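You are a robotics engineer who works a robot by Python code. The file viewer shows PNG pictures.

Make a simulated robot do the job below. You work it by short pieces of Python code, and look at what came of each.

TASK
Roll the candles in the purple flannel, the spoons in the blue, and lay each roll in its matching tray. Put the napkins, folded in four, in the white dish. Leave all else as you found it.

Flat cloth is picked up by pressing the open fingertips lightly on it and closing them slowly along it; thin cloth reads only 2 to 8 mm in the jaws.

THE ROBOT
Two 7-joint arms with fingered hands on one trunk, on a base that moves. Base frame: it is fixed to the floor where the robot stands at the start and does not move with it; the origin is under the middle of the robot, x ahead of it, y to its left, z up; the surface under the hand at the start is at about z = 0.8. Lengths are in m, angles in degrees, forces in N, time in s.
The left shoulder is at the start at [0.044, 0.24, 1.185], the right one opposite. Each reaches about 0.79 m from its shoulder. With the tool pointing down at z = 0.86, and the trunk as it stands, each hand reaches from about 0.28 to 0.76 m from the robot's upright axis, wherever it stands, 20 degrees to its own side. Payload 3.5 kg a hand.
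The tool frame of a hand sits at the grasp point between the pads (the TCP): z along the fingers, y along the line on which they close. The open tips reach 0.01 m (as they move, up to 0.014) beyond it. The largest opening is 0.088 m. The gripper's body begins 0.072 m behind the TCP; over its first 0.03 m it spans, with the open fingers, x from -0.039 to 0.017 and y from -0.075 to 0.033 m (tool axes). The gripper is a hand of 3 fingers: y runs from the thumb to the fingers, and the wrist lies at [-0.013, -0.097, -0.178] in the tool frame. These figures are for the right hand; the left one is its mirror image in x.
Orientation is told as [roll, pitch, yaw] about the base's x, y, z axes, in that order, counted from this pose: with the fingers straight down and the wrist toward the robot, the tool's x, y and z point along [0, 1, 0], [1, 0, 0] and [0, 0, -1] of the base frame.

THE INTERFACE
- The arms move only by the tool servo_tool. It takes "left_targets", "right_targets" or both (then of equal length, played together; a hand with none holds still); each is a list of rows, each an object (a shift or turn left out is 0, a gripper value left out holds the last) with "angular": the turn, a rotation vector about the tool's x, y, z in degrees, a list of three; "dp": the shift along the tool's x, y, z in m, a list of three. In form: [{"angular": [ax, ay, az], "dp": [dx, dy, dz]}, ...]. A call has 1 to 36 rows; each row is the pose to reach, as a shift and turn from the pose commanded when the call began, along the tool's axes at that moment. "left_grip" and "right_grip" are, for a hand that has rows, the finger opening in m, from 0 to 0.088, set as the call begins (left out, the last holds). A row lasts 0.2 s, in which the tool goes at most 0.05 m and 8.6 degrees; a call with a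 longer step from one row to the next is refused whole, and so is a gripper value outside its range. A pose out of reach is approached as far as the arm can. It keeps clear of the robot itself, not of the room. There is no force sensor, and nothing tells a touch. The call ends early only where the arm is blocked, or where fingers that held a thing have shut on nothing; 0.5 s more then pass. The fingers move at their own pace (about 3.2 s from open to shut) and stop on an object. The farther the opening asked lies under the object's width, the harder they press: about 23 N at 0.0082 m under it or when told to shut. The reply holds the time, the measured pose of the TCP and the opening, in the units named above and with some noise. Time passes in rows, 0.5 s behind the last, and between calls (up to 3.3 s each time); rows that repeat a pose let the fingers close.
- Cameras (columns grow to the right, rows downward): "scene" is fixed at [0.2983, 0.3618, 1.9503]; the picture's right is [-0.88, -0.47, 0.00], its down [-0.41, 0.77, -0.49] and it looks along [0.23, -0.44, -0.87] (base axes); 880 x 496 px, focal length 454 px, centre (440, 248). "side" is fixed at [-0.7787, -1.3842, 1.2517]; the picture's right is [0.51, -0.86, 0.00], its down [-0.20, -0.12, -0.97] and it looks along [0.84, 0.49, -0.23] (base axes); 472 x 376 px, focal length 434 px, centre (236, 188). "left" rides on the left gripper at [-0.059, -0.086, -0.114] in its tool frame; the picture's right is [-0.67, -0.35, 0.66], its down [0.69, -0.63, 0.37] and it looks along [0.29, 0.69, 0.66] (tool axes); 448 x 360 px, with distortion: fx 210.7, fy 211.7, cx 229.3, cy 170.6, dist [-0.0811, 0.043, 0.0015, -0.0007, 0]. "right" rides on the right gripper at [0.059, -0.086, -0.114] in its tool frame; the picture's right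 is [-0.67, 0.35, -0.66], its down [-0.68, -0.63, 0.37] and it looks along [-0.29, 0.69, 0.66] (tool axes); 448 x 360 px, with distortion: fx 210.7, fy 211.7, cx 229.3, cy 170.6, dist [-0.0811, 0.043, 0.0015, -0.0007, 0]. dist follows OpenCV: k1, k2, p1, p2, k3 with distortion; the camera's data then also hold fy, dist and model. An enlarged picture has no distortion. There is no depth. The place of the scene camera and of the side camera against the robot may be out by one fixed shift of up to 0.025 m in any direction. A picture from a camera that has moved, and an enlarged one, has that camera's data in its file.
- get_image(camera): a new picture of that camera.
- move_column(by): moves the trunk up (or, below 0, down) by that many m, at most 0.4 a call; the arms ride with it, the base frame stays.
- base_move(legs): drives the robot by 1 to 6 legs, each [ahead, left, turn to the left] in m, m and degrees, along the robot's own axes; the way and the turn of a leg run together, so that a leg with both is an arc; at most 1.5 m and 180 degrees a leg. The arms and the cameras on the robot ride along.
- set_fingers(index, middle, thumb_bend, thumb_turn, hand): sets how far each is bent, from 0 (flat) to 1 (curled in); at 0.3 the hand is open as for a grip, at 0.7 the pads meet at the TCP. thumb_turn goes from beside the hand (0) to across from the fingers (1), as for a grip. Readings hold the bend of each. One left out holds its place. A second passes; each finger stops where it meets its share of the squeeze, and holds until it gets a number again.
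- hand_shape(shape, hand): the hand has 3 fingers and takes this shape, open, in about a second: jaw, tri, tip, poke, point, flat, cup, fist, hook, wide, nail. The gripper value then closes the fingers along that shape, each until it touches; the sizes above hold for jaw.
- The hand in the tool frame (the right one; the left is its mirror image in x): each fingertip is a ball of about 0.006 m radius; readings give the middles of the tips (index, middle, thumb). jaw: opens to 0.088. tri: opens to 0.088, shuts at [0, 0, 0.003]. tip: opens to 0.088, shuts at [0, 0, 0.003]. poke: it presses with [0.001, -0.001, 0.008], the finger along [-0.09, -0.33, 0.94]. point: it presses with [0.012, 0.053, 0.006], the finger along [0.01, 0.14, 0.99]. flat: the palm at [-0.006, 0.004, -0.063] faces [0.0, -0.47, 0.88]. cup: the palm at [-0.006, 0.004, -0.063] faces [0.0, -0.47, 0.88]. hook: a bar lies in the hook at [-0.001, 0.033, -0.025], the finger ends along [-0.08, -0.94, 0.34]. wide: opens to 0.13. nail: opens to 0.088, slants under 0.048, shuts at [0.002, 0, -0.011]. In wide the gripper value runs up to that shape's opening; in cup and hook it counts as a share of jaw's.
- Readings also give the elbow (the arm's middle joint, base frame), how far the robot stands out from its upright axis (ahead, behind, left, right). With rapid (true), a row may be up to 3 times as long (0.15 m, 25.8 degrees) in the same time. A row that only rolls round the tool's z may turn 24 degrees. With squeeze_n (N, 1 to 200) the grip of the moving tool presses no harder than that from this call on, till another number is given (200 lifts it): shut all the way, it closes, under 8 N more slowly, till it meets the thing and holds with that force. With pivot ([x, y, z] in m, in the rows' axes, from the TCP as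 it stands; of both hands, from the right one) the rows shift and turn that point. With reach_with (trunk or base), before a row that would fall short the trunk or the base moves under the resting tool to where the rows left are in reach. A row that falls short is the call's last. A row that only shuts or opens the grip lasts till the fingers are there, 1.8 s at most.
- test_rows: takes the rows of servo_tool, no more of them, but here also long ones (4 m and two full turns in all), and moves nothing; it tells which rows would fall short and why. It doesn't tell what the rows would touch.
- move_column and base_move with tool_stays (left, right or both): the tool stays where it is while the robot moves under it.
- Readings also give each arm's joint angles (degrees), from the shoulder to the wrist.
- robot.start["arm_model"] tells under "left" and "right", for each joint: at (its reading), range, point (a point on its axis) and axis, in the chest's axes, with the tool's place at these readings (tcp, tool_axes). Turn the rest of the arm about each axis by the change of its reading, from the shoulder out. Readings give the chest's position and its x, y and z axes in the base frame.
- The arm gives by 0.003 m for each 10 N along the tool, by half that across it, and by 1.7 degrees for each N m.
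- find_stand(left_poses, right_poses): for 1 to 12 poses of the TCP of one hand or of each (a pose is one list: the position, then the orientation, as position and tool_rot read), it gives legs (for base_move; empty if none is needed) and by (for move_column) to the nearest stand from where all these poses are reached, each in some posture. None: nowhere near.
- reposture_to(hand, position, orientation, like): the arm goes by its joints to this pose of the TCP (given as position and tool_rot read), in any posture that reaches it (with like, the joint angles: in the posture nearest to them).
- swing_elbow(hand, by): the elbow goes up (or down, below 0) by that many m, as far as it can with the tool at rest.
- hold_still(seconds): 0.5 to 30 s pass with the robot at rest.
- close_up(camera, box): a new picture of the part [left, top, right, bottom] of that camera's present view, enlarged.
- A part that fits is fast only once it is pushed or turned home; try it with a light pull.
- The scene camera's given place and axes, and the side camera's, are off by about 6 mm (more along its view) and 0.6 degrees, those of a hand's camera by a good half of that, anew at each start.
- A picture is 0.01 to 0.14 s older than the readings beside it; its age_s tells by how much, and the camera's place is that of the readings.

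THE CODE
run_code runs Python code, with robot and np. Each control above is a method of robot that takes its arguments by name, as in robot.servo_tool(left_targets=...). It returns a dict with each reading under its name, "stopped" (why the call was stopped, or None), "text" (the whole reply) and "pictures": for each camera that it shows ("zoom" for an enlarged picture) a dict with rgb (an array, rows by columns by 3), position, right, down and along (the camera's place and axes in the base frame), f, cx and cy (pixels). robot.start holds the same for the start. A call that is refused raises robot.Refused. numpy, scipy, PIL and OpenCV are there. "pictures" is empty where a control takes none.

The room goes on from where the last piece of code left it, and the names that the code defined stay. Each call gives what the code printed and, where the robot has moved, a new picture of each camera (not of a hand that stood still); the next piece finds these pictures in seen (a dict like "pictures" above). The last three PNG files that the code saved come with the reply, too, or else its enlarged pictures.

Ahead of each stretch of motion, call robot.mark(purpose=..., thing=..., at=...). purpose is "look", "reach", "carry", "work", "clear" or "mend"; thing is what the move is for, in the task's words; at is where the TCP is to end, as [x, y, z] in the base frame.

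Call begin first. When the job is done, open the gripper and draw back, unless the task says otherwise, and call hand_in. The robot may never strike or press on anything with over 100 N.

Request:
begin()

```text
The code runs in /workdir/runs/start0.
t: 0.0
left_position: [0.4556, 0.4497, 1.0303]
left_tool_rot: [0.1, 0.1, 0.0]
left_finger_gap: 0.0876
left_shape: jaw
left_bend: [0.3, 0.3, 0.3, 0.97]
left_fingertips: [[-0.0053, 0.0489, 0.0019], [0.0091, 0.0505, 0.0029], [-0.0003, -0.0494, 0.0007]]
left_joint angles: [13.8, 67.9, 14.7, 109.9, 94.1, -99.1, 47.2]
left_elbow: [0.106, 0.518, 1.084]
right_position: [0.3554, -0.3212, 0.9601]
right_tool_rot: [0.0, 0.1, 0.0]
right_finger_gap: 0.0876
right_shape: jaw
right_bend: [0.3, 0.3, 0.3, 0.97]
right_fingertips: [[0.0044, 0.0493, 0.0017], [-0.0093, 0.0496, 0.0027], [-0.0002, -0.0502, 0.0008]]
right_joint angles: [-0.8, 59.1, 7.6, 142.9, 78.2, -104.3, 72.8]
right_elbow: [0.049, -0.501, 1.032]
trunk travel left (down, up): [-0.264, 0.191]
robot x, y, heading: [0.0004, 0.0019, -0.1]
stands out: [0.52, 0.23, 0.59, 0.58]
chest position: [0.0012, 0.0002, 1.188]
chest axes: [[0.9951, 0.0, -0.0989], [0.0, 1.0, -0.0003], [0.0989, 0.0003, 0.9951]]
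at 0 s; pictures: scene, right, left, side
```

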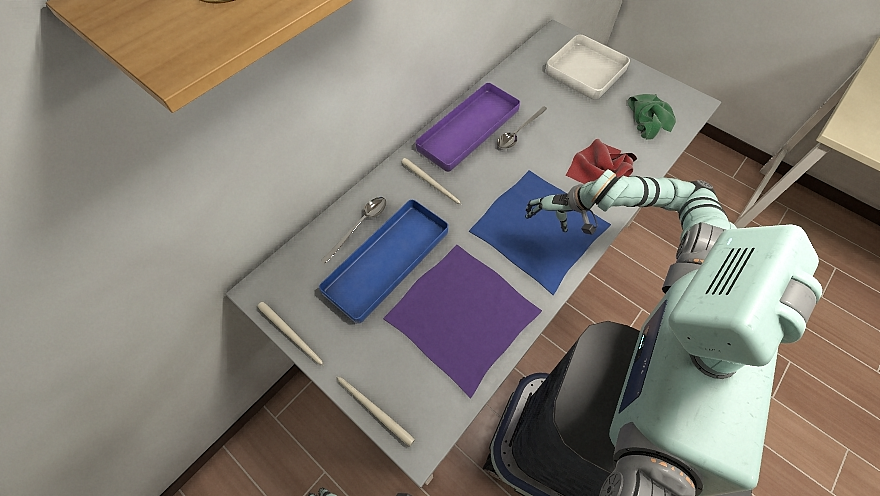

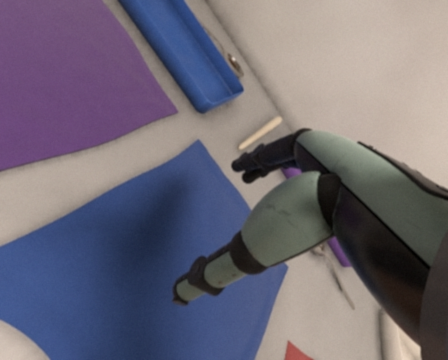

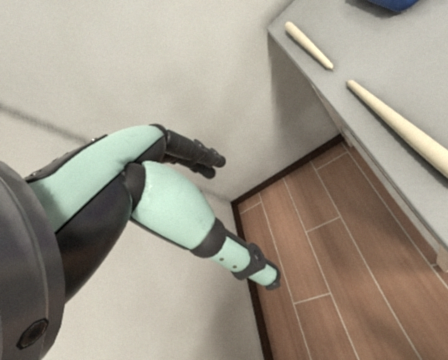

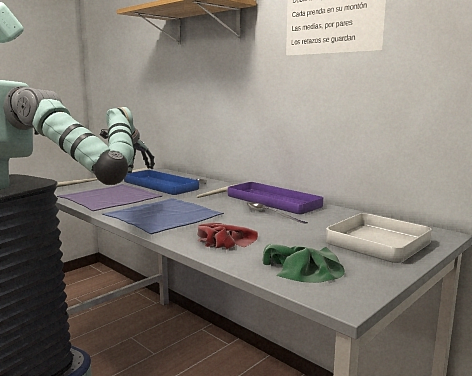

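```python
import numpy as np, cv2
from PIL import Image
print(robot.start.keys())
for k,v in robot.start['pictures'].items():
    print(k,{a:b for a,b in v.items() if a!='rgb'})
print(robot.start['arm_model'])
def save(p,name):
    Image.fromarray(p['rgb']).save(name)
r=robot.close_up(camera='scene',box=[220,170,560,496]); print(r['text']); save(r['pictures']['zoom'],'a.png'); Z1=r['pictures']['zoom']
r=robot.close_up(camera='scene',box=[390,10,730,230]); save(r['pictures']['zoom'],'b.png'); Z2=r['pictures']['zoom']
r=robot.close_up(camera='side',box=[180,180,440,310]); save(r['pictures']['zoom'],'c.png'); Z3=r['pictures']['zoom']
for Z in (Z1,Z2,Z3): print(Z['rgb'].shape,{a:b for a,b in Z.items() if a!='rgb'})
```

```text
dict_keys(['stopped', 'text', 't', 'left_position', 'left_tool_rot', 'left_finger_gap', 'left_shape', 'left_bend', 'left_fingertips', 'left_joint angles', 'left_elbow', 'right_position', 'right_tool_rot', 'right_finger_gap', 'right_shape', 'right_bend', 'right_fingertips', 'right_joint angles', 'right_elbow', 'trunk travel left (down, up)', 'robot x, y, heading', 'stands out', 'chest position', 'chest axes', 'pictures', 'arm_model'])
scene {'position': array([0.2983, 0.3618, 1.9503]), 'right': array([-0.8842, -0.4671,  0.    ]), 'down': array([-0.4062,  0.7689, -0.4938]), 'along': array([ 0.2307, -0.4366, -0.8696]), 'f': 453.8, 'cx': 440.0, 'cy': 248.0, 'age_s': 0.045}
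right {'position': array([ 0.2705, -0.2618,  1.0747]), 'right': array([ 0.3493, -0.6703,  0.6547]), 'down': array([-0.6302, -0.6851, -0.3653]), 'along': array([ 0.6934, -0.2849, -0.6618]), 'f': 210.7, 'cx': 229.3, 'cy': 170.6, 'fy': 211.7, 'dist': array([-0.0811,  0.043 ,  0.0015, -0.0007,  0.    ]), 'model': 'radial', 'age_s': 0.043}
left {'position': array([0.3701, 0.3906, 1.1435]), 'right': array([-0.3488, -0.6694, -0.6559]), 'down': array([-0.6309,  0.6854, -0.3639]), 'along': array([ 0.693 ,  0.2869, -0.6614]), 'f': 210.7, 'cx': 229.3, 'cy': 170.6, 'fy': 211.7, 'dist': array([-0.0811,  0.043 ,  0.0015, -0.0007,  0.    ]), 'model': 'radial', 'age_s': 0.02}
side {'position': array([-0.7787, -1.3842,  1.2517]), 'right': array([ 0.5082, -0.8612,  0.    ]), 'down': array([-0.2017, -0.119 , -0.9722]), 'along': array([ 0.8373,  0.4941, -0.2342]), 'f': 434.3, 'cx': 236.0, 'cy': 188.0, 'age_s': 0.054}
{'left': {'at': [13.76, 67.87, 14.69, 109.93, 94.13, -99.13, 47.19], 'range': [[-66.0, 170.0], [-23.0, 147.0], [-147.0, 147.0], [2.0, 144.0], [-164.0, 164.0], [-164.0, 164.0], [-172.0, 172.0]], 'point': [[0.0381, 0.1727, 0.0011], [0.0428, 0.2399, 0.0017], [0.0565, 0.3231, -0.0307], [0.1141, 0.5181, -0.0934], [0.1991, 0.5172, -0.0488], [0.3521, 0.4614, 0.0574], [0.3893, 0.4615, 0.0169]], 'axis': [[0.0005, -0.9553, -0.2958], [0.971, -0.0703, 0.2287], [-0.1512, -0.921, 0.3589], [0.4255, -0.3884, -0.8174], [-0.7873, 0.2866, -0.546], [-0.8057, -0.5889, -0.0634], [-0.6774, -0.0017, 0.7356]], 'slides': [False, False, False, False, False, False, False], 'tcp': [0.466, 0.4491, -0.1101], 'tool_axes': [[-0.0007, 1.0, 0.0017], [0.9952, 0.0005, 0.0983], [0.0983, 0.0018, -0.9952]]}, 'right': {'at': [-0.84, 59.14, 7.55, 142.89, 78.16, -104.25, 72.8], 'range': [[-66.0, 170.0], [-23.0, 147.0],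 [-147.0, 147.0], [2.0, 144.0], [-164.0, 164.0], [-164.0, 164.0], [-172.0, 172.0]], 'point': [[0.0381, -0.1734, 0.001], [0.0378, -0.2407, 0.001], [0.0369, -0.3183, -0.0454], [0.0634, -0.5013, -0.1506], [0.1416, -0.4592, -0.1143], [0.2596, -0.3346, -0.0229], [0.2968, -0.3345, -0.0634]], 'axis': [[-0.0004, -0.9554, 0.2952], [-0.9999, 0.0043, 0.0125], [-0.0101, -0.8583, -0.5131], [-0.123, -0.5081, 0.8524], [0.6067, 0.6412, 0.4698], [0.9472, -0.2569, 0.192], [0.6773, 0.0004, -0.7357]], 'slides': [False, False, False, False, False, False, False], 'tcp': [0.3734, -0.3218, -0.1904], 'tool_axes': [[0.0006, 1.0, 0.0011], [0.9952, -0.0007, 0.0982], [0.0982, 0.0011, -0.9952]]}}
1.52 times; it has an f, cx and cy of its own
(496, 880, 3) {'position': array([0.2983, 0.3618, 1.9503]), 'right': array([-0.8842, -0.4671,  0.    ]), 'down': array([-0.4062,  0.7689, -0.4938]), 'along': array([ 0.2307, -0.4366, -0.8696]), 'f': 690.4, 'cx': 516.1, 'cy': 118.7, 'age_s': 0.045}
(496, 880, 3) {'position': array([0.2983, 0.3618, 1.9503]), 'right': array([-0.8842, -0.4671,  0.    ]), 'down': array([-0.4062,  0.7689, -0.4938]), 'along': array([ 0.2307, -0.4366, -0.8696]), 'f': 1023.1, 'cx': 169.5, 'cy': 536.6, 'age_s': 0.045}
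(376, 472, 3) {'position': array([-0.7787, -1.3842,  1.2517]), 'right': array([ 0.5082, -0.8612,  0.    ]), 'down': array([-0.2017, -0.119 , -0.9722]), 'along': array([ 0.8373,  0.4941, -0.2342]), 'f': 788.3, 'cx': 101.7, 'cy': 84.5, 'age_s': 0.054}
at 0 s; pictures: a.png, b.png, c.png
```

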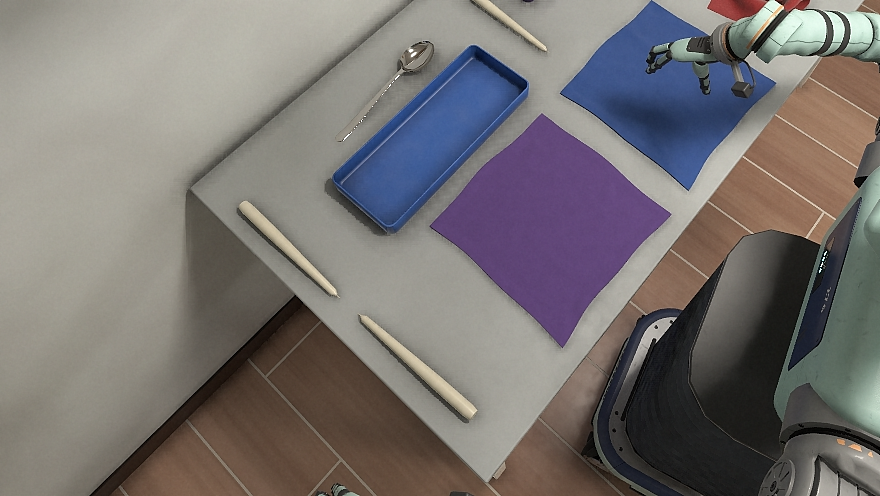

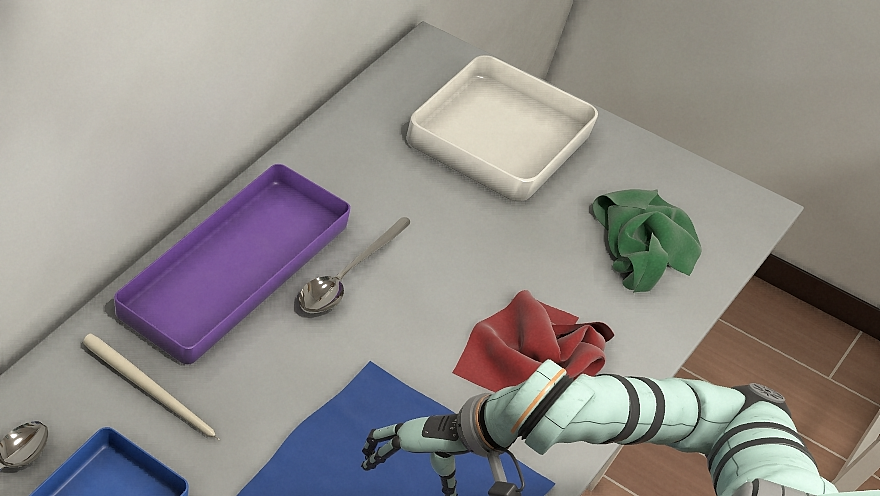

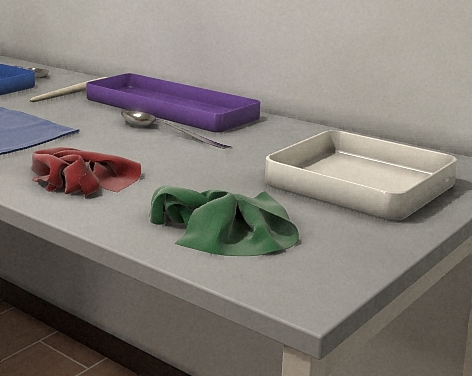

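```python
def proj(c,P):
    P=np.asarray(P,float); d=P-c['position']
    x=d@c['right']; y=d@c['down']; z=d@c['along']
    x=x/z; y=y/z
    if 'dist' in c and c.get('dist') is not None:
        k1,k2,p1,p2,k3=c['dist']; r2=x*x+y*y; q=1+k1*r2+k2*r2*r2+k3*r2**3
        x,y=x*q+2*p1*x*y+p2*(r2+2*x*x), y*q+p1*(r2+2*y*y)+2*p2*x*y
    return np.stack([c['cx']+c['f']*x, c['cy']+c.get('fy',c['f'])*y],-1)
def ray(c,uv):
    x=(uv[0]-c['cx'])/c['f']; y=(uv[1]-c['cy'])/c.get('fy',c['f'])
    if c.get('dist') is not None:
        K=np.eye(3); x,y=cv2.undistortPoints(np.array([[[x,y]]],float),K,np.array(c['dist'])).ravel()
    d=c['along']+x*c['right']+y*c['down']; return d/np.linalg.norm(d)
def unp(c,uv,z=0.8):
    d=ray(c,uv); return c['position']+d*(z-c['position'][2])/d[2]
def tri(obs):
    A=np.zeros((3,3));b=np.zeros(3)
    for c,uv in obs:
        d=ray(c,uv);M=np.eye(3)-np.outer(d,d);A+=M;b+=M@c['position']
    p=np.linalg.solve(A,b)
    return p,[np.linalg.norm(np.cross(p-c['position'],ray(c,uv))) for c,uv in obs]
def top(c,xr,yr,z=0.8,res=0.001,grid=0.05,name=None):
    # up = +x, left = +y
    xs=np.arange(xr[1],xr[0],-res); ys=np.arange(yr[1],yr[0],-res)
    X,Y=np.meshgrid(xs,ys,indexing='ij'); P=np.stack([X,Y,np.full_like(X,z)],-1)
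    uv=proj(c,P).astype(np.float32)
    bad=((P-c['position'])@c['along'])<0.02; uv[bad]=-10
    im=cv2.remap(c['rgb'],uv[...,0]-0.5,uv[...,1]-0.5,cv2.INTER_CUBIC)
    im=np.ascontiguousarray(im)
    if grid:
        ov=im.copy()
        for x in np.arange(np.ceil(xr[0]/grid)*grid,xr[1],grid):
            v=int(round((xr[1]-x)/res)); cv2.line(ov,(0,v),(im.shape[1],v),(255,255,0),1)
        for y in np.arange(np.ceil(yr[0]/grid)*grid,yr[1],grid):
            u=int(round((yr[1]-y)/res)); cv2.line(ov,(u,0),(u,im.shape[0]),(255,255,0),1)
        im=cv2.addWeighted(ov,0.3,im,0.7,0)
        for x in np.arange(np.ceil(xr[0]/grid)*grid,xr[1],grid):
            v=int(round((xr[1]-x)/res)); cv2.putText(im,'%.2f'%x,(0,v-2),0,0.38,(255,255,0),1)
        for y in np.arange(np.ceil(yr[0]/grid)*grid,yr[1],grid):
            u=int(round((yr[1]-y)/res)); cv2.putText(im,'%.2f'%y,(u+1,10),0,0.35,(255,255,0),1)
    if name: Image.fromarray(im).save(name)
    return im
S0=robot.start['pictures']
top(S0['scene'],(0.2,0.95),(-1.2,0.45),res=0.00125,grid=0.1,name='a.png')
r=robot.close_up(camera='side',box=[270,0,400,80]); save(r['pictures']['zoom'],'b.png')
r=robot.close_up(camera='side',box=[40,130,240,250]); save(r['pictures']['zoom'],'c.png'); Z4=r['pictures']['zoom']
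print(tri([(Z2,(803,207)),(Z3,(321,339))]))
print(tri([(S0['scene'],(470,230)),(S0['right'],(198,139))]))
print(tri([(S0['scene'],(457,245)),(S0['right'],(177,113))]))
print(tri([(S0['scene'],(529,171)),(S0['right'],(287,267)),(S0['side'],(223,213))]))
print(tri([(S0['scene'],(226,294)),(S0['left'],(268,26))]))
```

```text
(array([-0.00657663, -1.20727769,  0.79638148]), [np.float64(0.008303220431245008), np.float64(0.008303220431245218)])
(array([ 0.54655213, -0.29671925,  0.81578053]), [np.float64(0.005860226571969043), np.float64(0.005860226571969022)])
(array([ 0.5591301 , -0.23838717,  0.81017718]), [np.float64(0.004287145703624881), np.float64(0.004287145703624841)])
(array([ 0.47903535, -0.59241673,  0.80470122]), [np.float64(0.00538743423027442), np.float64(0.0010617424354586486), np.float64(0.004436068721624412)])
(array([1.04978527, 0.18738804, 0.80917572]), [np.float64(0.002888339762310826), np.float64(0.002888339762310805)])
at 0 s; pictures: a.png, b.png, c.png
```

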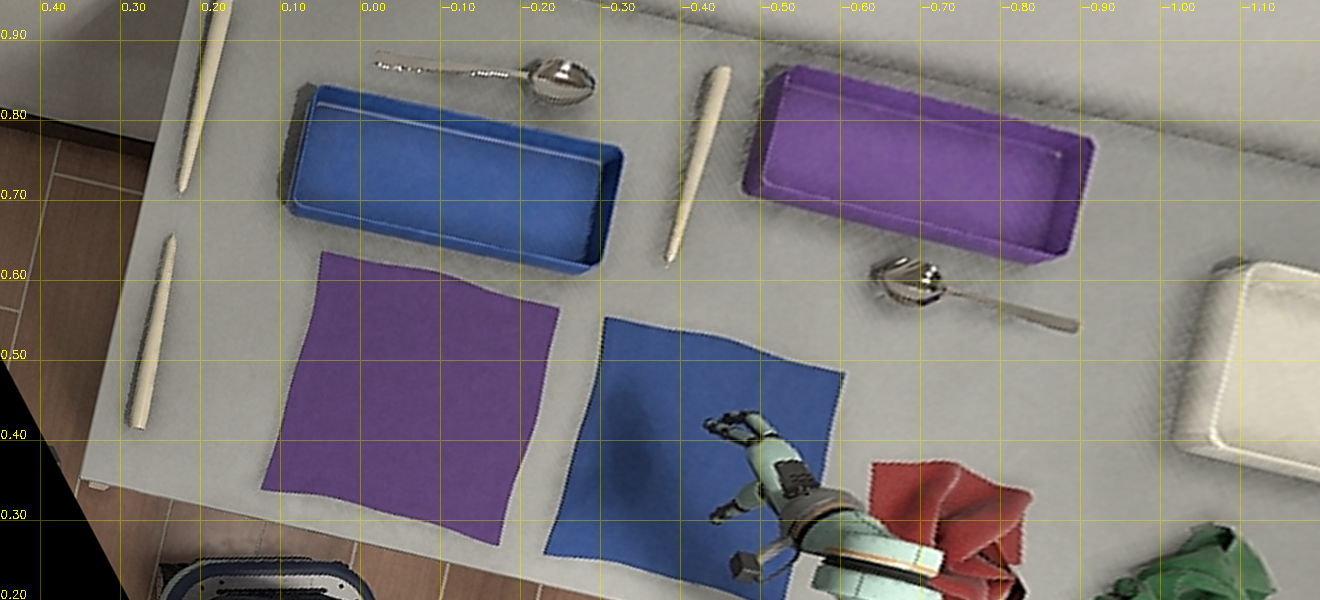

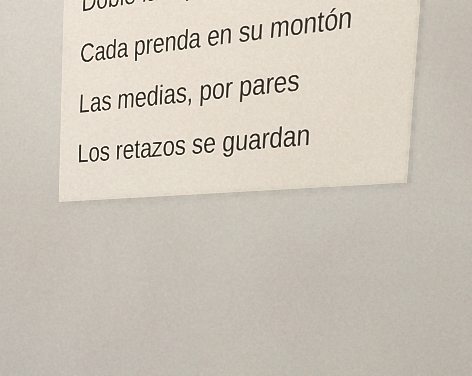

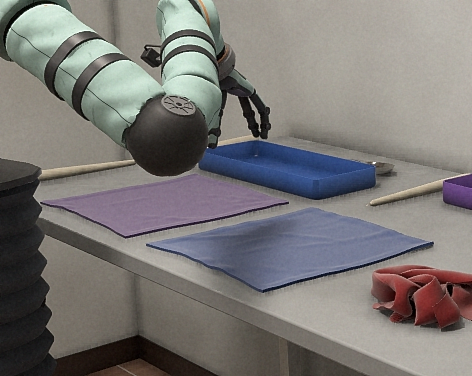

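```python
sc=S0['scene']
for uv in [(421,487),(226,294),(553,19),(721,102)]: print(unp(sc,uv).round(3))
a=unp(sc,(421,487)); b=unp(sc,(721,102)); print(np.degrees(np.arctan2(*(a-b)[[1,0]]))-90)
def zoom(cam,box,name=None):
    r=robot.close_up(camera=cam,box=[int(round(x)) for x in box]); p=r['pictures']['zoom']
    if name: save(p,name)
    return p
Za=zoom('scene',[550,80,700,195],'a.png')
Zb=zoom('side',[185,205,275,265],'b.png')
Zc=zoom('side',[255,225,355,295],'c.png')
```

```text
[0.353 0.349 0.8  ]
[1.057 0.189 0.8  ]
[ 0.698 -1.383  0.8  ]
[-0.003 -1.213  0.8  ]
-12.833077398964889
at 0 s; pictures: a.png, b.png, c.png
```

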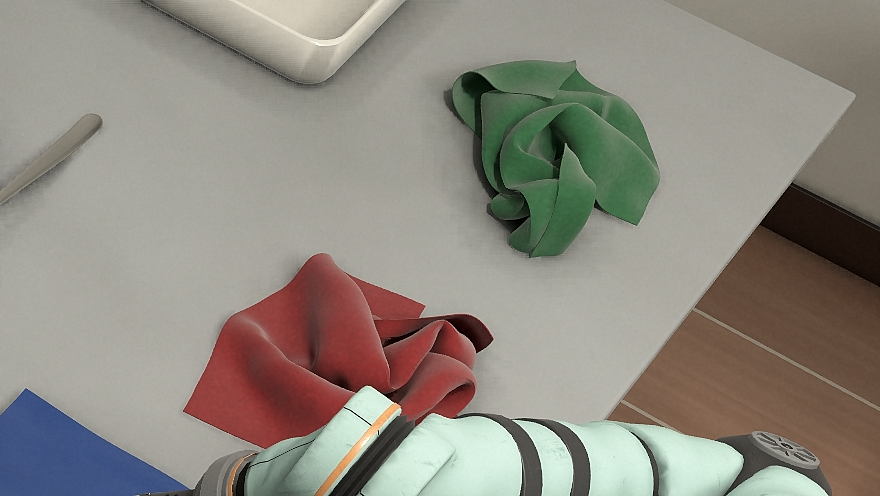

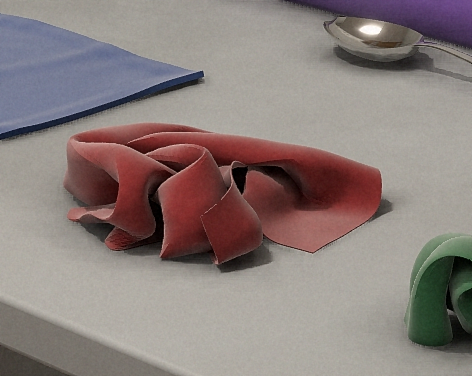

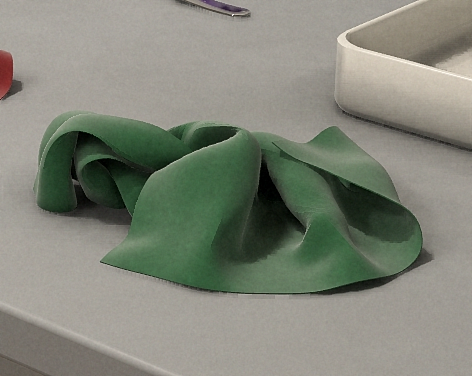

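```python
from scipy.spatial.transform import Rotation as Rot, Slerp
TH=-12.85
RT=Rot.from_euler('z',TH,degrees=True).as_matrix()
def B(p): return np.asarray(p,float)@RT.T   # table -> base
def T(p): return np.asarray(p,float)@RT     # base -> table
def tcam(c):
    d=dict(c)
    for k in ('position','right','down','along'): d[k]=T(c[k])
    return d
def ttop(c,ur,vr,z=0.8,res=0.001,grid=0.05,name=None): return top(tcam(c),ur,vr,z,res,grid,name)
def tunp(c,uv,z=0.8): return unp(tcam(c),uv,z)
ttop(sc,(0.22,1.02),(-1.22,0.46),res=0.00125,grid=0.1,name='a.png')
Zd=zoom('scene',[235,285,435,455],'b.png')
Ze=zoom('scene',[305,150,485,330],'c.png')
```

```text
at 0 s; pictures: a.png, b.png, c.png
```

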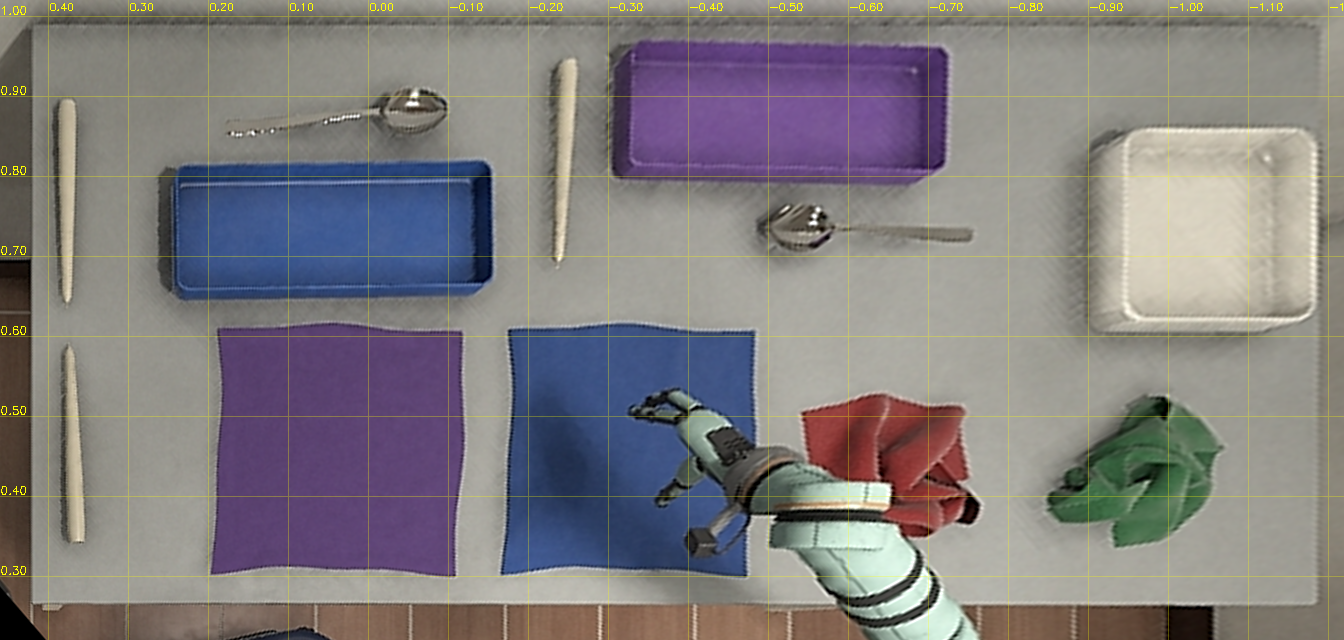

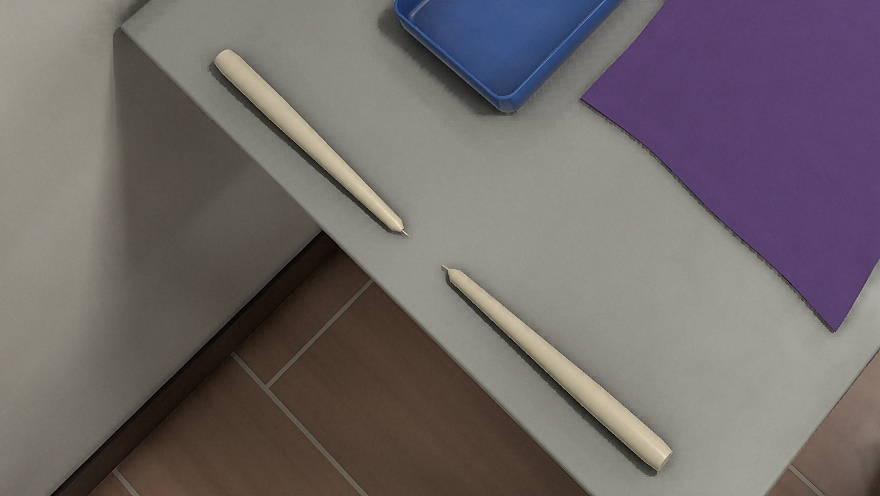

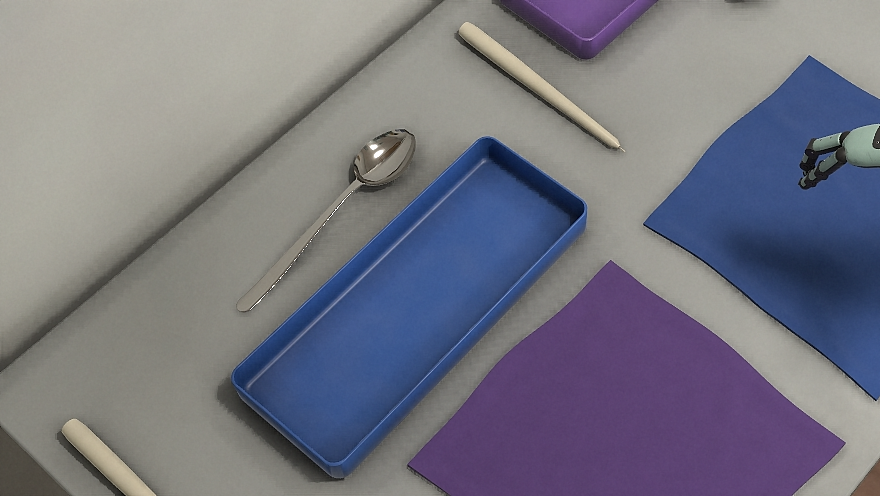

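```python
Zf=zoom('scene',[410,290,690,496],'a.png')
Zg=zoom('side',[0,140,300,376],'b.png')
Zh=zoom('scene',[20,0,380,130],'c.png')
print(tri([(sc,(171,111)),(S0['side'],(118,13))]))
for z in (1.4,1.5,1.55,1.6):
    print(z,[tunp(sc,uv,z).round(3) for uv in [(171,111),(350,0),(47,3)]])
```

```text
(array([0.76749411, 0.15252933, 1.56427701]), [np.float64(0.0006985478779638147), np.float64(0.0006985478779638151)])
1.4 [array([0.93 , 0.276, 1.4  ]), array([ 0.928, -0.136,  1.4  ]), array([1.383, 0.268, 1.4  ])]
1.5 [array([0.799, 0.302, 1.5  ]), array([ 0.798, -0.035,  1.5  ]), array([1.17 , 0.295, 1.5  ])]
1.55 [array([0.734, 0.315, 1.55 ]), array([0.732, 0.015, 1.55 ]), array([1.063, 0.309, 1.55 ])]
1.6 [array([0.669, 0.328, 1.6  ]), array([0.667, 0.066, 1.6  ]), array([0.957, 0.323, 1.6  ])]
at 0 s; pictures: a.png, b.png, c.png
```

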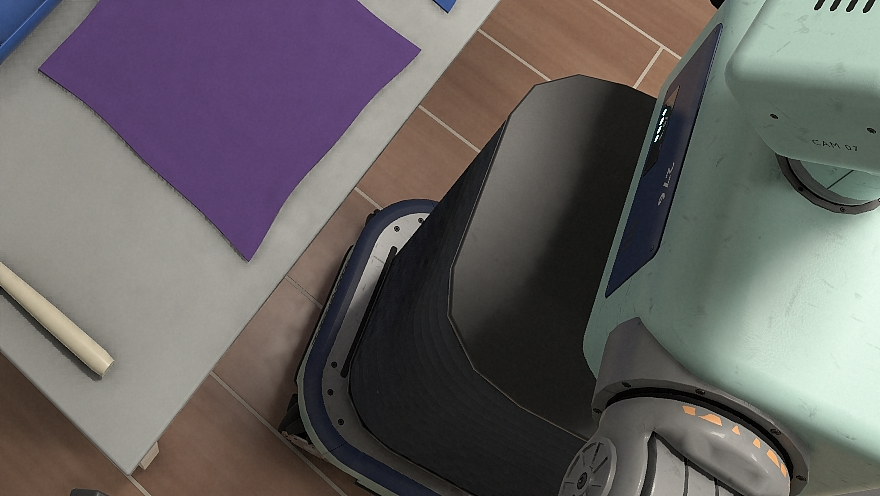

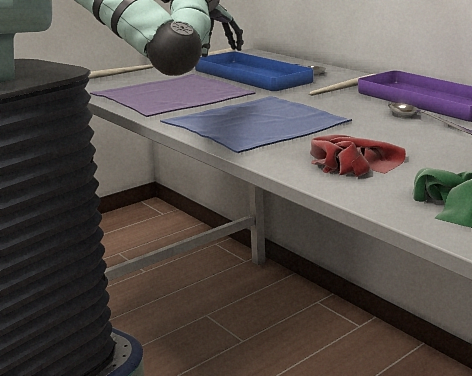

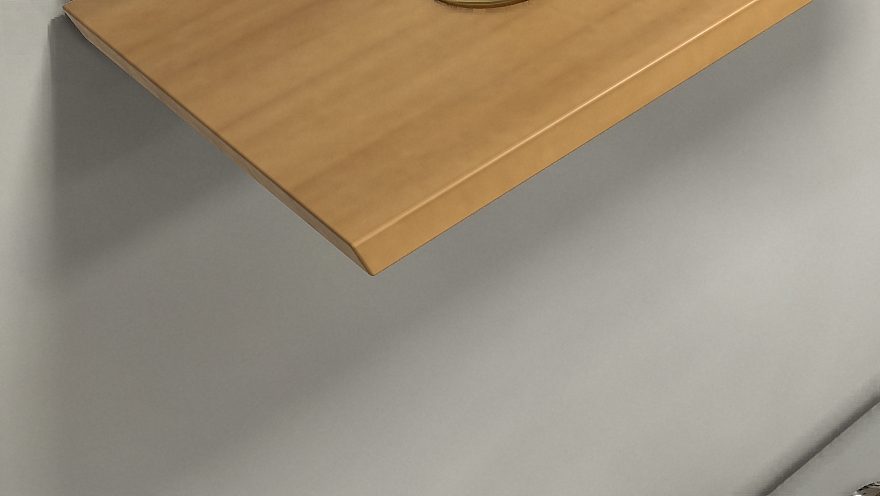

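```python
for z in (0.88,0.92,0.96):
    print(z,[unp(Zf,uv,z).round(3)[:2].tolist() for uv in [(580,75),(530,88),(452,265),(450,320),(472,370),(540,420)]])
for z in (0.15,0.25):
    print(z,[unp(Zf,uv,z).round(3)[:2].tolist() for uv in [(420,200),(372,215),(300,380),(305,435)]])
R0=np.array([[0,1,0],[1,0,0],[0,0,-1.]]).T
def rpy2R(rpy): return Rot.from_euler('xyz',rpy,degrees=True).as_matrix()@R0
def R2rpy(R): return Rot.from_matrix(R@R0.T).as_euler('xyz',degrees=True)
def Rt(yaw=0,pitch=0,roll=0):
    # tool orientation in table frame: roll about tool y, pitch about tool x(+ = fingers back to robot), then yaw about vertical
    return Rot.from_euler('z',yaw,degrees=True).as_matrix()@Rot.from_euler('y',pitch,degrees=True).as_matrix()@Rot.from_euler('x',roll,degrees=True).as_matrix()@R0
def pose(p,R): return [float(x) for x in B(p)]+[float(x) for x in R2rpy(RT@R)]
for nm,h,p,R in [('c1','left',(0.45,0.37,0.81),Rt(-90)),('c1b','left',(0.45,0.37,0.81),Rt(90)),('c2','left',(0.78,0.375,0.81),Rt(-90)),('c3','right',(0.83,-0.245,0.81),Rt(90)),('s1','left',(0.87,0.03,0.805),Rt(0)),('s2','right',(0.73,-0.6,0.805),Rt(0))]:
    r=robot.find_stand(**{h+'_poses':[pose(p,R)]}); print(nm,r['text'])
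```

```text
0.88 [[0.115, -0.186], [0.156, -0.148], [0.164, 0.054], [0.149, 0.101], [0.116, 0.132], [0.048, 0.143]]
0.92 [[0.122, -0.165], [0.162, -0.129], [0.169, 0.066], [0.154, 0.111], [0.122, 0.141], [0.057, 0.151]]
0.96 [[0.129, -0.145], [0.167, -0.11], [0.174, 0.077], [0.16, 0.121], [0.129, 0.15], [0.067, 0.159]]
0.15 [[0.156, -0.228], [0.216, -0.169], [0.217, 0.111], [0.179, 0.176]]
0.25 [[0.164, -0.195], [0.221, -0.139], [0.221, 0.125], [0.186, 0.186]]
c1 legs: []
by: -0.2
c1b legs: []
by: -0.1
c2 legs: [[0.15, 0.225, 0.0], [0.0, 0.0, -60.0]]
by: -0.1
c3 legs: [[0.075, -0.225, 0.0], [0.0, 0.0, 30.0]]
by: -0.1
s1 legs: [[0.075, -0.075, 0.0], [0.0, 0.0, -60.0]]
by: -0.1
s2 legs: [[0.075, -0.225, 0.0]]
by: -0.1
at 0 s; pictures: scene, side
```

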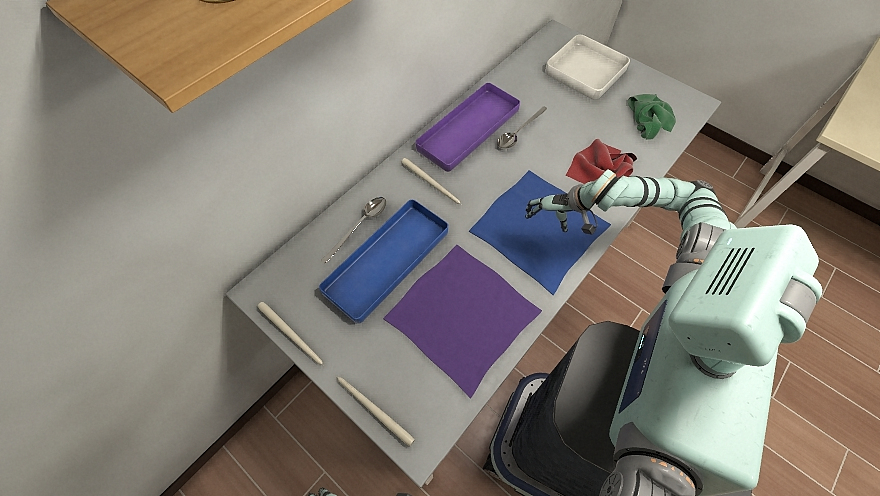

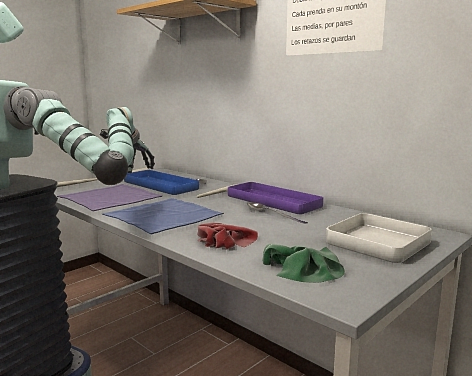

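```python
ST=robot.start
def cur(h,st=None):
    st=st or ST
    return np.array(st[h+'_position']),rpy2R(st[h+'_tool_rot'])
def rel(p0,R0_,p,R):
    return {'dp':[float(x) for x in R0_.T@(p-p0)],'angular':[float(x) for x in Rot.from_matrix(R0_.T@R).as_rotvec(degrees=True)]}
p0,r0=cur('right')
for x in (0.6,0.65,0.7,0.75,0.8,0.85,0.9):
    r=robot.test_rows(right_targets=[rel(p0,r0,np.array([x,-0.24,0.81]),R0)])
    f=robot.find_stand(right_poses=[[x,-0.24,0.81,0,0,0]])
    print(x,r['text'],'|',f['text'].replace('\n',' '))
```

```text
0.6 every row is in reach
right fingertips at the last pose, as now bent (base frame): [[0.648, -0.235, 0.809], [0.649, -0.249, 0.808], [0.549, -0.24, 0.81]] | legs: [] by: -0.1
0.65 every row is in reach
right fingertips at the last pose, as now bent (base frame): [[0.698, -0.235, 0.81], [0.699, -0.249, 0.809], [0.599, -0.24, 0.81]] | legs: [] by: -0.2
0.7 every row is in reach
right fingertips at the last pose, as now bent (base frame): [[0.748, -0.235, 0.81], [0.749, -0.249, 0.809], [0.649, -0.24, 0.811]] | legs: [[0.075, 0.0, 0.0]] by: -0.1
0.75 right hand would fall short: row 1 (row 1: the arm is stretched; short by 0.039 m and 0.0 degrees; the last pose is in reach with the trunk moved by -0.15 m; with reach_with the robot looks for a place from which the rows are in reach)
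right fingertips at the last pose, as now bent (base frame): [[0.798, -0.235, 0.81], [0.799, -0.249, 0.809], [0.699, -0.24, 0.811]] | legs: [[0.075, 0.0, 0.0]] by: -0.2
0.8 right hand would fall short: row 1 (row 1: the arm is stretched; short by 0.088 m and 0.0 degrees; the last pose is in reach with the trunk moved by -0.25 m; with reach_with the robot looks for a place from which the rows are in reach)
right fingertips at the last pose, as now bent (base frame): [[0.848, -0.236, 0.81], [0.849, -0.25, 0.809], [0.749, -0.24, 0.811]] | legs: [[0.15, 0.0, 0.0], [0.0, 0.0, 15.0]] by: -0.1
0.85 right hand would fall short: row 1 (row 1: the arm is stretched; short by 0.136 m and 0.0 degrees; the last pose is in reach with the trunk moved by -0.25 m; with reach_with the robot looks for a place from which the rows are in reach)
right fingertips at the last pose, as now bent (base frame): [[0.898, -0.236, 0.81], [0.899, -0.25, 0.809], [0.799, -0.24, 0.811]] | legs: [[0.15, 0.0, 0.0], [0.0, 0.0, 15.0]] by: -0.1
0.9 right hand would fall short: row 1 (row 1: the arm is stretched; short by 0.185 m and 0.0 degrees; no clear posture reaches the last pose from here; it does with the base 0.2 m ahead and 0.0 to the left and the trunk moved by -0.15; with reach_with the robot looks for a place from which the rows are in reach)
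right fingertips at the last pose, as now bent (base frame): [[0.948, -0.236, 0.81], [0.949, -0.25, 0.809], [0.849, -0.241, 0.811]] | legs: [[0.15, 0.075, 0.0], [0.0, 0.0, 30.0]] by: -0.1
at 0 s; pictures: scene, side
```

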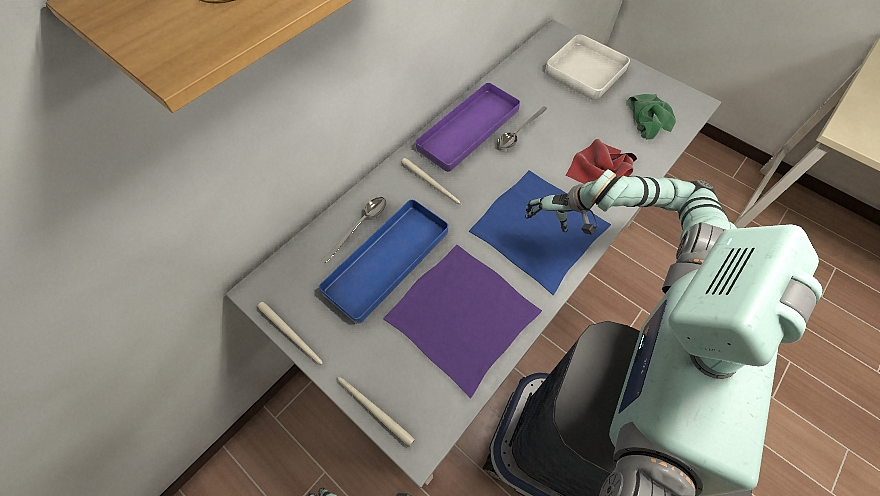

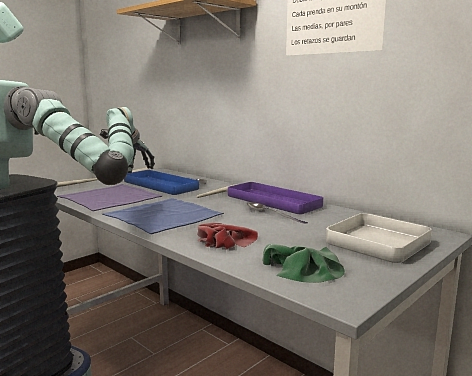

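```python
AM=robot.start['arm_model']
def rodr(a,t):
    K=np.array([[0,-a[2],a[1]],[a[2],0,-a[0]],[-a[1],a[0],0]]); return np.eye(3)+np.sin(t)*K+(1-np.cos(t))*K@K
AMn={h:dict(at=np.array(m['at']),rng=np.array(m['range']),pt=np.array(m['point']),ax=np.array(m['axis'])/np.linalg.norm(m['axis'],axis=1)[:,None],tcp=np.array(m['tcp']),R=Rot.from_matrix(np.array(m['tool_axes']).T).as_matrix()) for h,m in AM.items()}
def fk(h,q):
    m=AMn[h]; R=np.eye(3); t=np.zeros(3); pts=[];axs=[]
    for i in range(7):
        pts.append(R@m['pt'][i]+t); axs.append(R@m['ax'][i])
        Ri=rodr(m['ax'][i],np.radians(q[i]-m['at'][i])); t=t+R@(m['pt'][i]-Ri@m['pt'][i]); R=R@Ri
    return R@m['tcp']+t,R@m['R'],np.array(pts),np.array(axs)
def ik(h,p,R,q0,it=60,qpref=None,w=0.0):
    m=AMn[h]; q=np.array(q0,float)
    for k in range(it):
        pc,Rc,pts,axs=fk(h,q)
        e=np.r_[p-pc,0.2*Rot.from_matrix(R@Rc.T).as_rotvec()]
        if np.linalg.norm(e)<2e-4 and (w==0 or k>15): break
        J=np.vstack([np.cross(axs,pc-pts).T,0.2*axs.T])
        for rep in range(3):
            Jp=J.T@np.linalg.inv(J@J.T+2e-4*np.eye(6)); dq=Jp@e
            if w and k<it-10: dq+=(np.eye(7)-np.linalg.pinv(J)@J)@np.radians(qpref-q)*w*(np.abs(J).sum(0)>0)
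            s=min(1,0.3/max(1e-9,np.abs(dq).max())); qn=q+np.degrees(dq*s)
            bad=((qn<m['rng'][:,0]+1)&(dq<0))|((qn>m['rng'][:,1]-1)&(dq>0))
            if not bad.any(): break
            J[:,bad]=0
        q=np.clip(qn,m['rng'][:,0]+1,m['rng'][:,1]-1)
    pc,Rc,pts,axs=fk(h,q)
    return q,np.linalg.norm(p-pc),np.degrees(Rot.from_matrix(R@Rc.T).magnitude()),pts
for h in AMn:
    p,R,pts,axs=fk(h,AMn[h]['at']); print(h,(R.T@(pts-p).T).T.round(3)[4:],(R.T@axs.T).T.round(2)[4:])
    print(np.linalg.norm(pts[3]-pts[1]),np.linalg.norm(pts[5]-pts[3]))
def chest(u,v,z,bow,head=0):
    Rc=Rot.from_euler('z',head,degrees=True).as_matrix()@Rot.from_euler('y',bow,degrees=True).as_matrix(); return np.array([u,v,z]),Rc
def simpath(h,ch,poses,q0=None,n=8,show=True):
    c,Rc=ch; q=np.array(AMn[h]['at'] if q0 is None else q0,float)
    p0,r0,_,_=fk(h,q)
    for p,R in poses:
        p1=Rc.T@(np.array(p)-c); r1=Rc.T@R; sl=Slerp([0,1],Rot.from_matrix([r0,r1])); worst=0
        for s in np.linspace(0,1,n+1)[1:]:
            q,ep,er,pts=ik(h,p0+(p1-p0)*s,sl(s).as_matrix(),q); worst=max(worst,ep)
        p0,r0=p1,r1
        if show: print(h,np.round(p,3),'q',q.round(0),'err %.3f %.1f worst %.3f'%(ep,er,worst),'elbow',(c+Rc@pts[3]).round(2),'wrist',(c+Rc@pts[5]).round(2))
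    return q
ch=chest(0.10,0.04,1.04,15)
for yaw,roll in [(-90,0),(90,0)]:
    simpath('left',ch,[((0.6,0.375,0.9),Rt(yaw/2)),((0.78,0.375,0.81),Rt(yaw))])
    simpath('right',ch,[((0.6,-0.245,0.9),Rt(yaw/2)),((0.82,-0.245,0.81),Rt(yaw))])
ch=chest(-0.08,0.04,1.04,15)
for pt in (-35,0,30,60,90):
    simpath('right',ch,[((0.40,-0.05,0.83),Rt(0,pt,15))])
```

```text
left [[ 0.068 -0.26  -0.087]
 [ 0.013 -0.097 -0.178]
 [ 0.013 -0.064 -0.134]] [[ 0.29 -0.84  0.47]
 [-0.59 -0.81 -0.02]
 [ 0.   -0.6  -0.8 ]]
0.30252758551907294 0.2874013395932594
right [[-0.137 -0.223 -0.099]
 [-0.013 -0.097 -0.178]
 [-0.013 -0.064 -0.134]] [[ 0.64  0.65 -0.41]
 [-0.26  0.96 -0.1 ]
 [-0.    0.6   0.8 ]]
0.30257276810711164 0.28738583820362473
left [0.6   0.375 0.9  ] q [  45.   63.    0.   98.  116. -106.   15.] err 0.000 0.0 worst 0.000 elbow [0.3  0.52 0.93] wrist [0.54 0.45 1.08]
left [0.78  0.375 0.81 ] q [  90.   37.   35.    6.   56. -110.  -72.] err 0.051 9.3 worst 0.051 elbow [0.45 0.38 1.03] wrist [0.71 0.47 0.99]
right [ 0.6   -0.245  0.9  ] q [  71.   66.  -40.  115.  109. -147.  153.] err 0.000 0.0 worst 0.000 elbow [ 0.37 -0.41  1.  ] wrist [ 0.52 -0.19  1.08]
right [ 0.82  -0.245  0.81 ] q [100.  26. -90.  20.  99. -99. 138.] err 0.031 8.8 worst 0.031 elbow [ 0.46 -0.2   1.02] wrist [ 0.75 -0.16  0.99]
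left [0.6   0.375 0.9  ] q [  64.   71.  -32.  114.  101. -137.  139.] err 0.000 0.0 worst 0.000 elbow [0.33 0.52 1.  ] wrist [0.52 0.32 1.08]
left [0.78  0.375 0.81 ] q [  96.   29.  -70.   19.   84. -108.  135.] err 0.010 2.9 worst 0.010 elbow [0.46 0.3  1.02] wrist [0.75 0.28 0.99]
right [ 0.6   -0.245  0.9  ] q [  49.   60.   -4.  104.  112. -106.   23.] err 0.000 0.0 worst 0.000 elbow [ 0.32 -0.43  0.93] wrist [ 0.54 -0.32  1.08]
right [ 0.82  -0.245  0.81 ] q [ 95.  39. -81.  15. 161. -88. -74.] err 0.050 14.3 worst 0.050 elbow [ 0.45 -0.27  1.02] wrist [ 0.74 -0.32  0.99]
right [ 0.4  -0.05  0.83] q [ 23.   9. -18. 130.  12. -74.  51.] err 0.000 0.0 worst 0.007 elbow [ 0.03 -0.23  0.74] wrist [ 0.22 -0.11  0.91]
right [ 0.4  -0.05  0.83] q [  53.   36.  -28.  120.   71. -115.  100.] err 0.000 0.0 worst 0.000 elbow [ 0.18 -0.32  0.85] wrist [ 0.3  -0.11  1.  ]
right [ 0.4  -0.05  0.83] q [  69.   40.  -35.   97.  109. -123.  107.] err 0.000 0.0 worst 0.000 elbow [ 0.23 -0.32  0.92] wrist [ 0.4  -0.11  1.02]
right [ 0.4  -0.05  0.83] q [  82.   36.  -49.   65.  142. -134.  107.] err 0.000 0.0 worst 0.000 elbow [ 0.26 -0.27  0.97] wrist [ 0.5  -0.11  1.  ]
right [ 0.4  -0.05  0.83] q [  94.   12.  -48.    5.  156. -156.   99.] err 0.026 11.4 worst 0.028 elbow [ 0.27 -0.14  0.99] wrist [ 0.55 -0.11  0.93]
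at 0 s; pictures: none, as the robot has not moved
```

```python
from scipy.interpolate import PchipInterpolator, CubicSpline
from scipy.spatial.transform import RotationSpline
ST=dict(robot.start); CMD={}; LOG=[]; PICS=[]
def meas(h): return T(ST[h+'_position']),RT.T@rpy2R(ST[h+'_tool_rot'])
def sync(hs=('left','right')):
    for h in hs: CMD[h]=meas(h)
sync()
def basepose():
    x,y,hd=ST['robot x, y, heading']; p=T([x,y,0]); return p[0],p[1],hd-TH
def chestnow(): return T(ST['chest position']),RT.T@np.array(ST['chest axes']).T
def ypr(R): return Rot.from_matrix(R@R0.T).as_euler('ZYX',degrees=True)
def upd(r,show=True):
    for k,v in r.items():
        if k not in('pictures','text'): ST[k]=v
    LOG.append({k:v for k,v in r.items() if k!='pictures'})
    if r.get('pictures'): PICS.append(r['pictures'])
    if r.get('stopped'): print('STOPPED:',r['stopped'])
    if show: status()
    return r
def status():
    c,Rc=chestnow()
    print('t',ST['t'],'base',np.round(basepose(),3),'chest',c.round(3),'bow %.1f'%np.degrees(np.arcsin(-Rc[2,0])),'out',ST['stands out'])
    for h in('left','right'):
        p,R=meas(h); print(' ',h,p.round(4),'ypr',ypr(R).round(1),'dev',((p-CMD[h][0])*1000).round(1),'gap',ST[h+'_finger_gap'],'bend',ST[h+'_bend'],'q',np.round(ST[h+'_joint angles']).astype(int).tolist(),'elb',T(ST[h+'_elbow']).round(2))
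def mark(purpose,thing,at): robot.mark(purpose=purpose,thing=thing,at=[float(x) for x in B(at)])
def base_to(u,v,head=0,stays=None):
    u0,v0,h0=basepose(); a=np.radians(h0); d=np.array([u-u0,v-v0])
    leg=[float(d[0]*np.cos(a)+d[1]*np.sin(a)),float(-d[0]*np.sin(a)+d[1]*np.cos(a)),float(head-h0)]
    kw={'tool_stays':stays} if stays else {}
    r=robot.base_move(legs=[leg],**kw); upd(r,False); sync(); status(); return r
def column(by,stays=None):
    kw={'tool_stays':stays} if stays else {}
    r=robot.move_column(by=by,**kw); upd(r,False); sync(); status(); return r
mark('reach','candles',(0.6,0.375,0.95))
r=base_to(0.0,0.05,0)
r=column(-0.15,'both'); print(r['text'])
```

```text
t 1.6 base [0.006 0.049 0.15 ] chest [0.007 0.048 1.188] bow 5.7 out [0.52, 0.26, 0.59, 0.58]
  left [0.4616 0.4975 1.0299] ypr [0.  0.2 0. ] dev [0. 0. 0.] gap 0.0876 bend [0.3, 0.3, 0.3, 0.97] q [14, 68, 15, 110, 94, -99, 47] elb [0.11 0.57 1.08]
  right [ 0.3611 -0.2732  0.9601] ypr [-0.1  0.2 -0.1] dev [0. 0. 0.] gap 0.0878 bend [0.3, 0.3, 0.3, 0.97] q [-1, 59, 8, 143, 78, -104, 73] elb [ 0.06 -0.45  1.03]
t 2.6 base [0.006 0.049 0.15 ] chest [0.008 0.047 1.181] bow 6.0 out [0.52, 0.26, 0.59, 0.58]
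  left [0.4605 0.4966 1.0311] ypr [0.  0.1 0.1] dev [0. 0. 0.] gap 0.0876 bend [0.3, 0.3, 0.3, 0.97] q [14, 69, 15, 110, 96, -100, 48] elb [0.11 0.57 1.08]
  right [ 0.3604 -0.2738  0.9603] ypr [-0.1  0.1 -0. ] dev [0. 0. 0.] gap 0.0878 bend [0.3, 0.3, 0.3, 0.97] q [0, 60, 9, 144, 80, -105, 74] elb [ 0.06 -0.46  1.03]
t: 2.6
left_position: [0.5594, 0.3817, 1.0311]
left_tool_rot: [0.1, 0.1, -12.8]
left_finger_gap: 0.0876
left_shape: jaw
left_bend: [0.3, 0.3, 0.3, 0.97]
left_fingertips: [[-0.0053, 0.0489, 0.0019], [0.0091, 0.0505, 0.0029], [-0.0003, -0.0494, 0.0007]]
left_joint angles: [14.0, 69.0, 15.4, 110.2, 95.5, -99.7, 47.9]
left_elbow: [0.236, 0.528, 1.082]
right_position: [0.2905, -0.3471, 0.9603]
right_tool_rot: [0.0, 0.1, -12.9]
right_finger_gap: 0.0878
right_shape: jaw
right_bend: [0.3, 0.3, 0.3, 0.97]
right_fingertips: [[0.0044, 0.0493, 0.0017], [-0.0093, 0.0496, 0.0027], [-0.0002, -0.0502, 0.0008]]
right_joint angles: [-0.3, 60.3, 8.6, 143.6, 80.0, -105.0, 74.1]
right_elbow: [-0.045, -0.459, 1.031]
right hand out of reach, approached as far as the arm can: row 1
trunk travel left (down, up): [-0.255, 0.2]
robot x, y, heading: [0.0171, 0.0462, -12.7]
stands out: [0.52, 0.26, 0.59, 0.58]
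chest position: [0.0184, 0.0444, 1.1814]
chest axes: [[0.9695, -0.2213, -0.1051], [0.2225, 0.9749, -0.0002], [0.1026, -0.0232, 0.9945]]
at 3 s; pictures: scene, right, left, side
```

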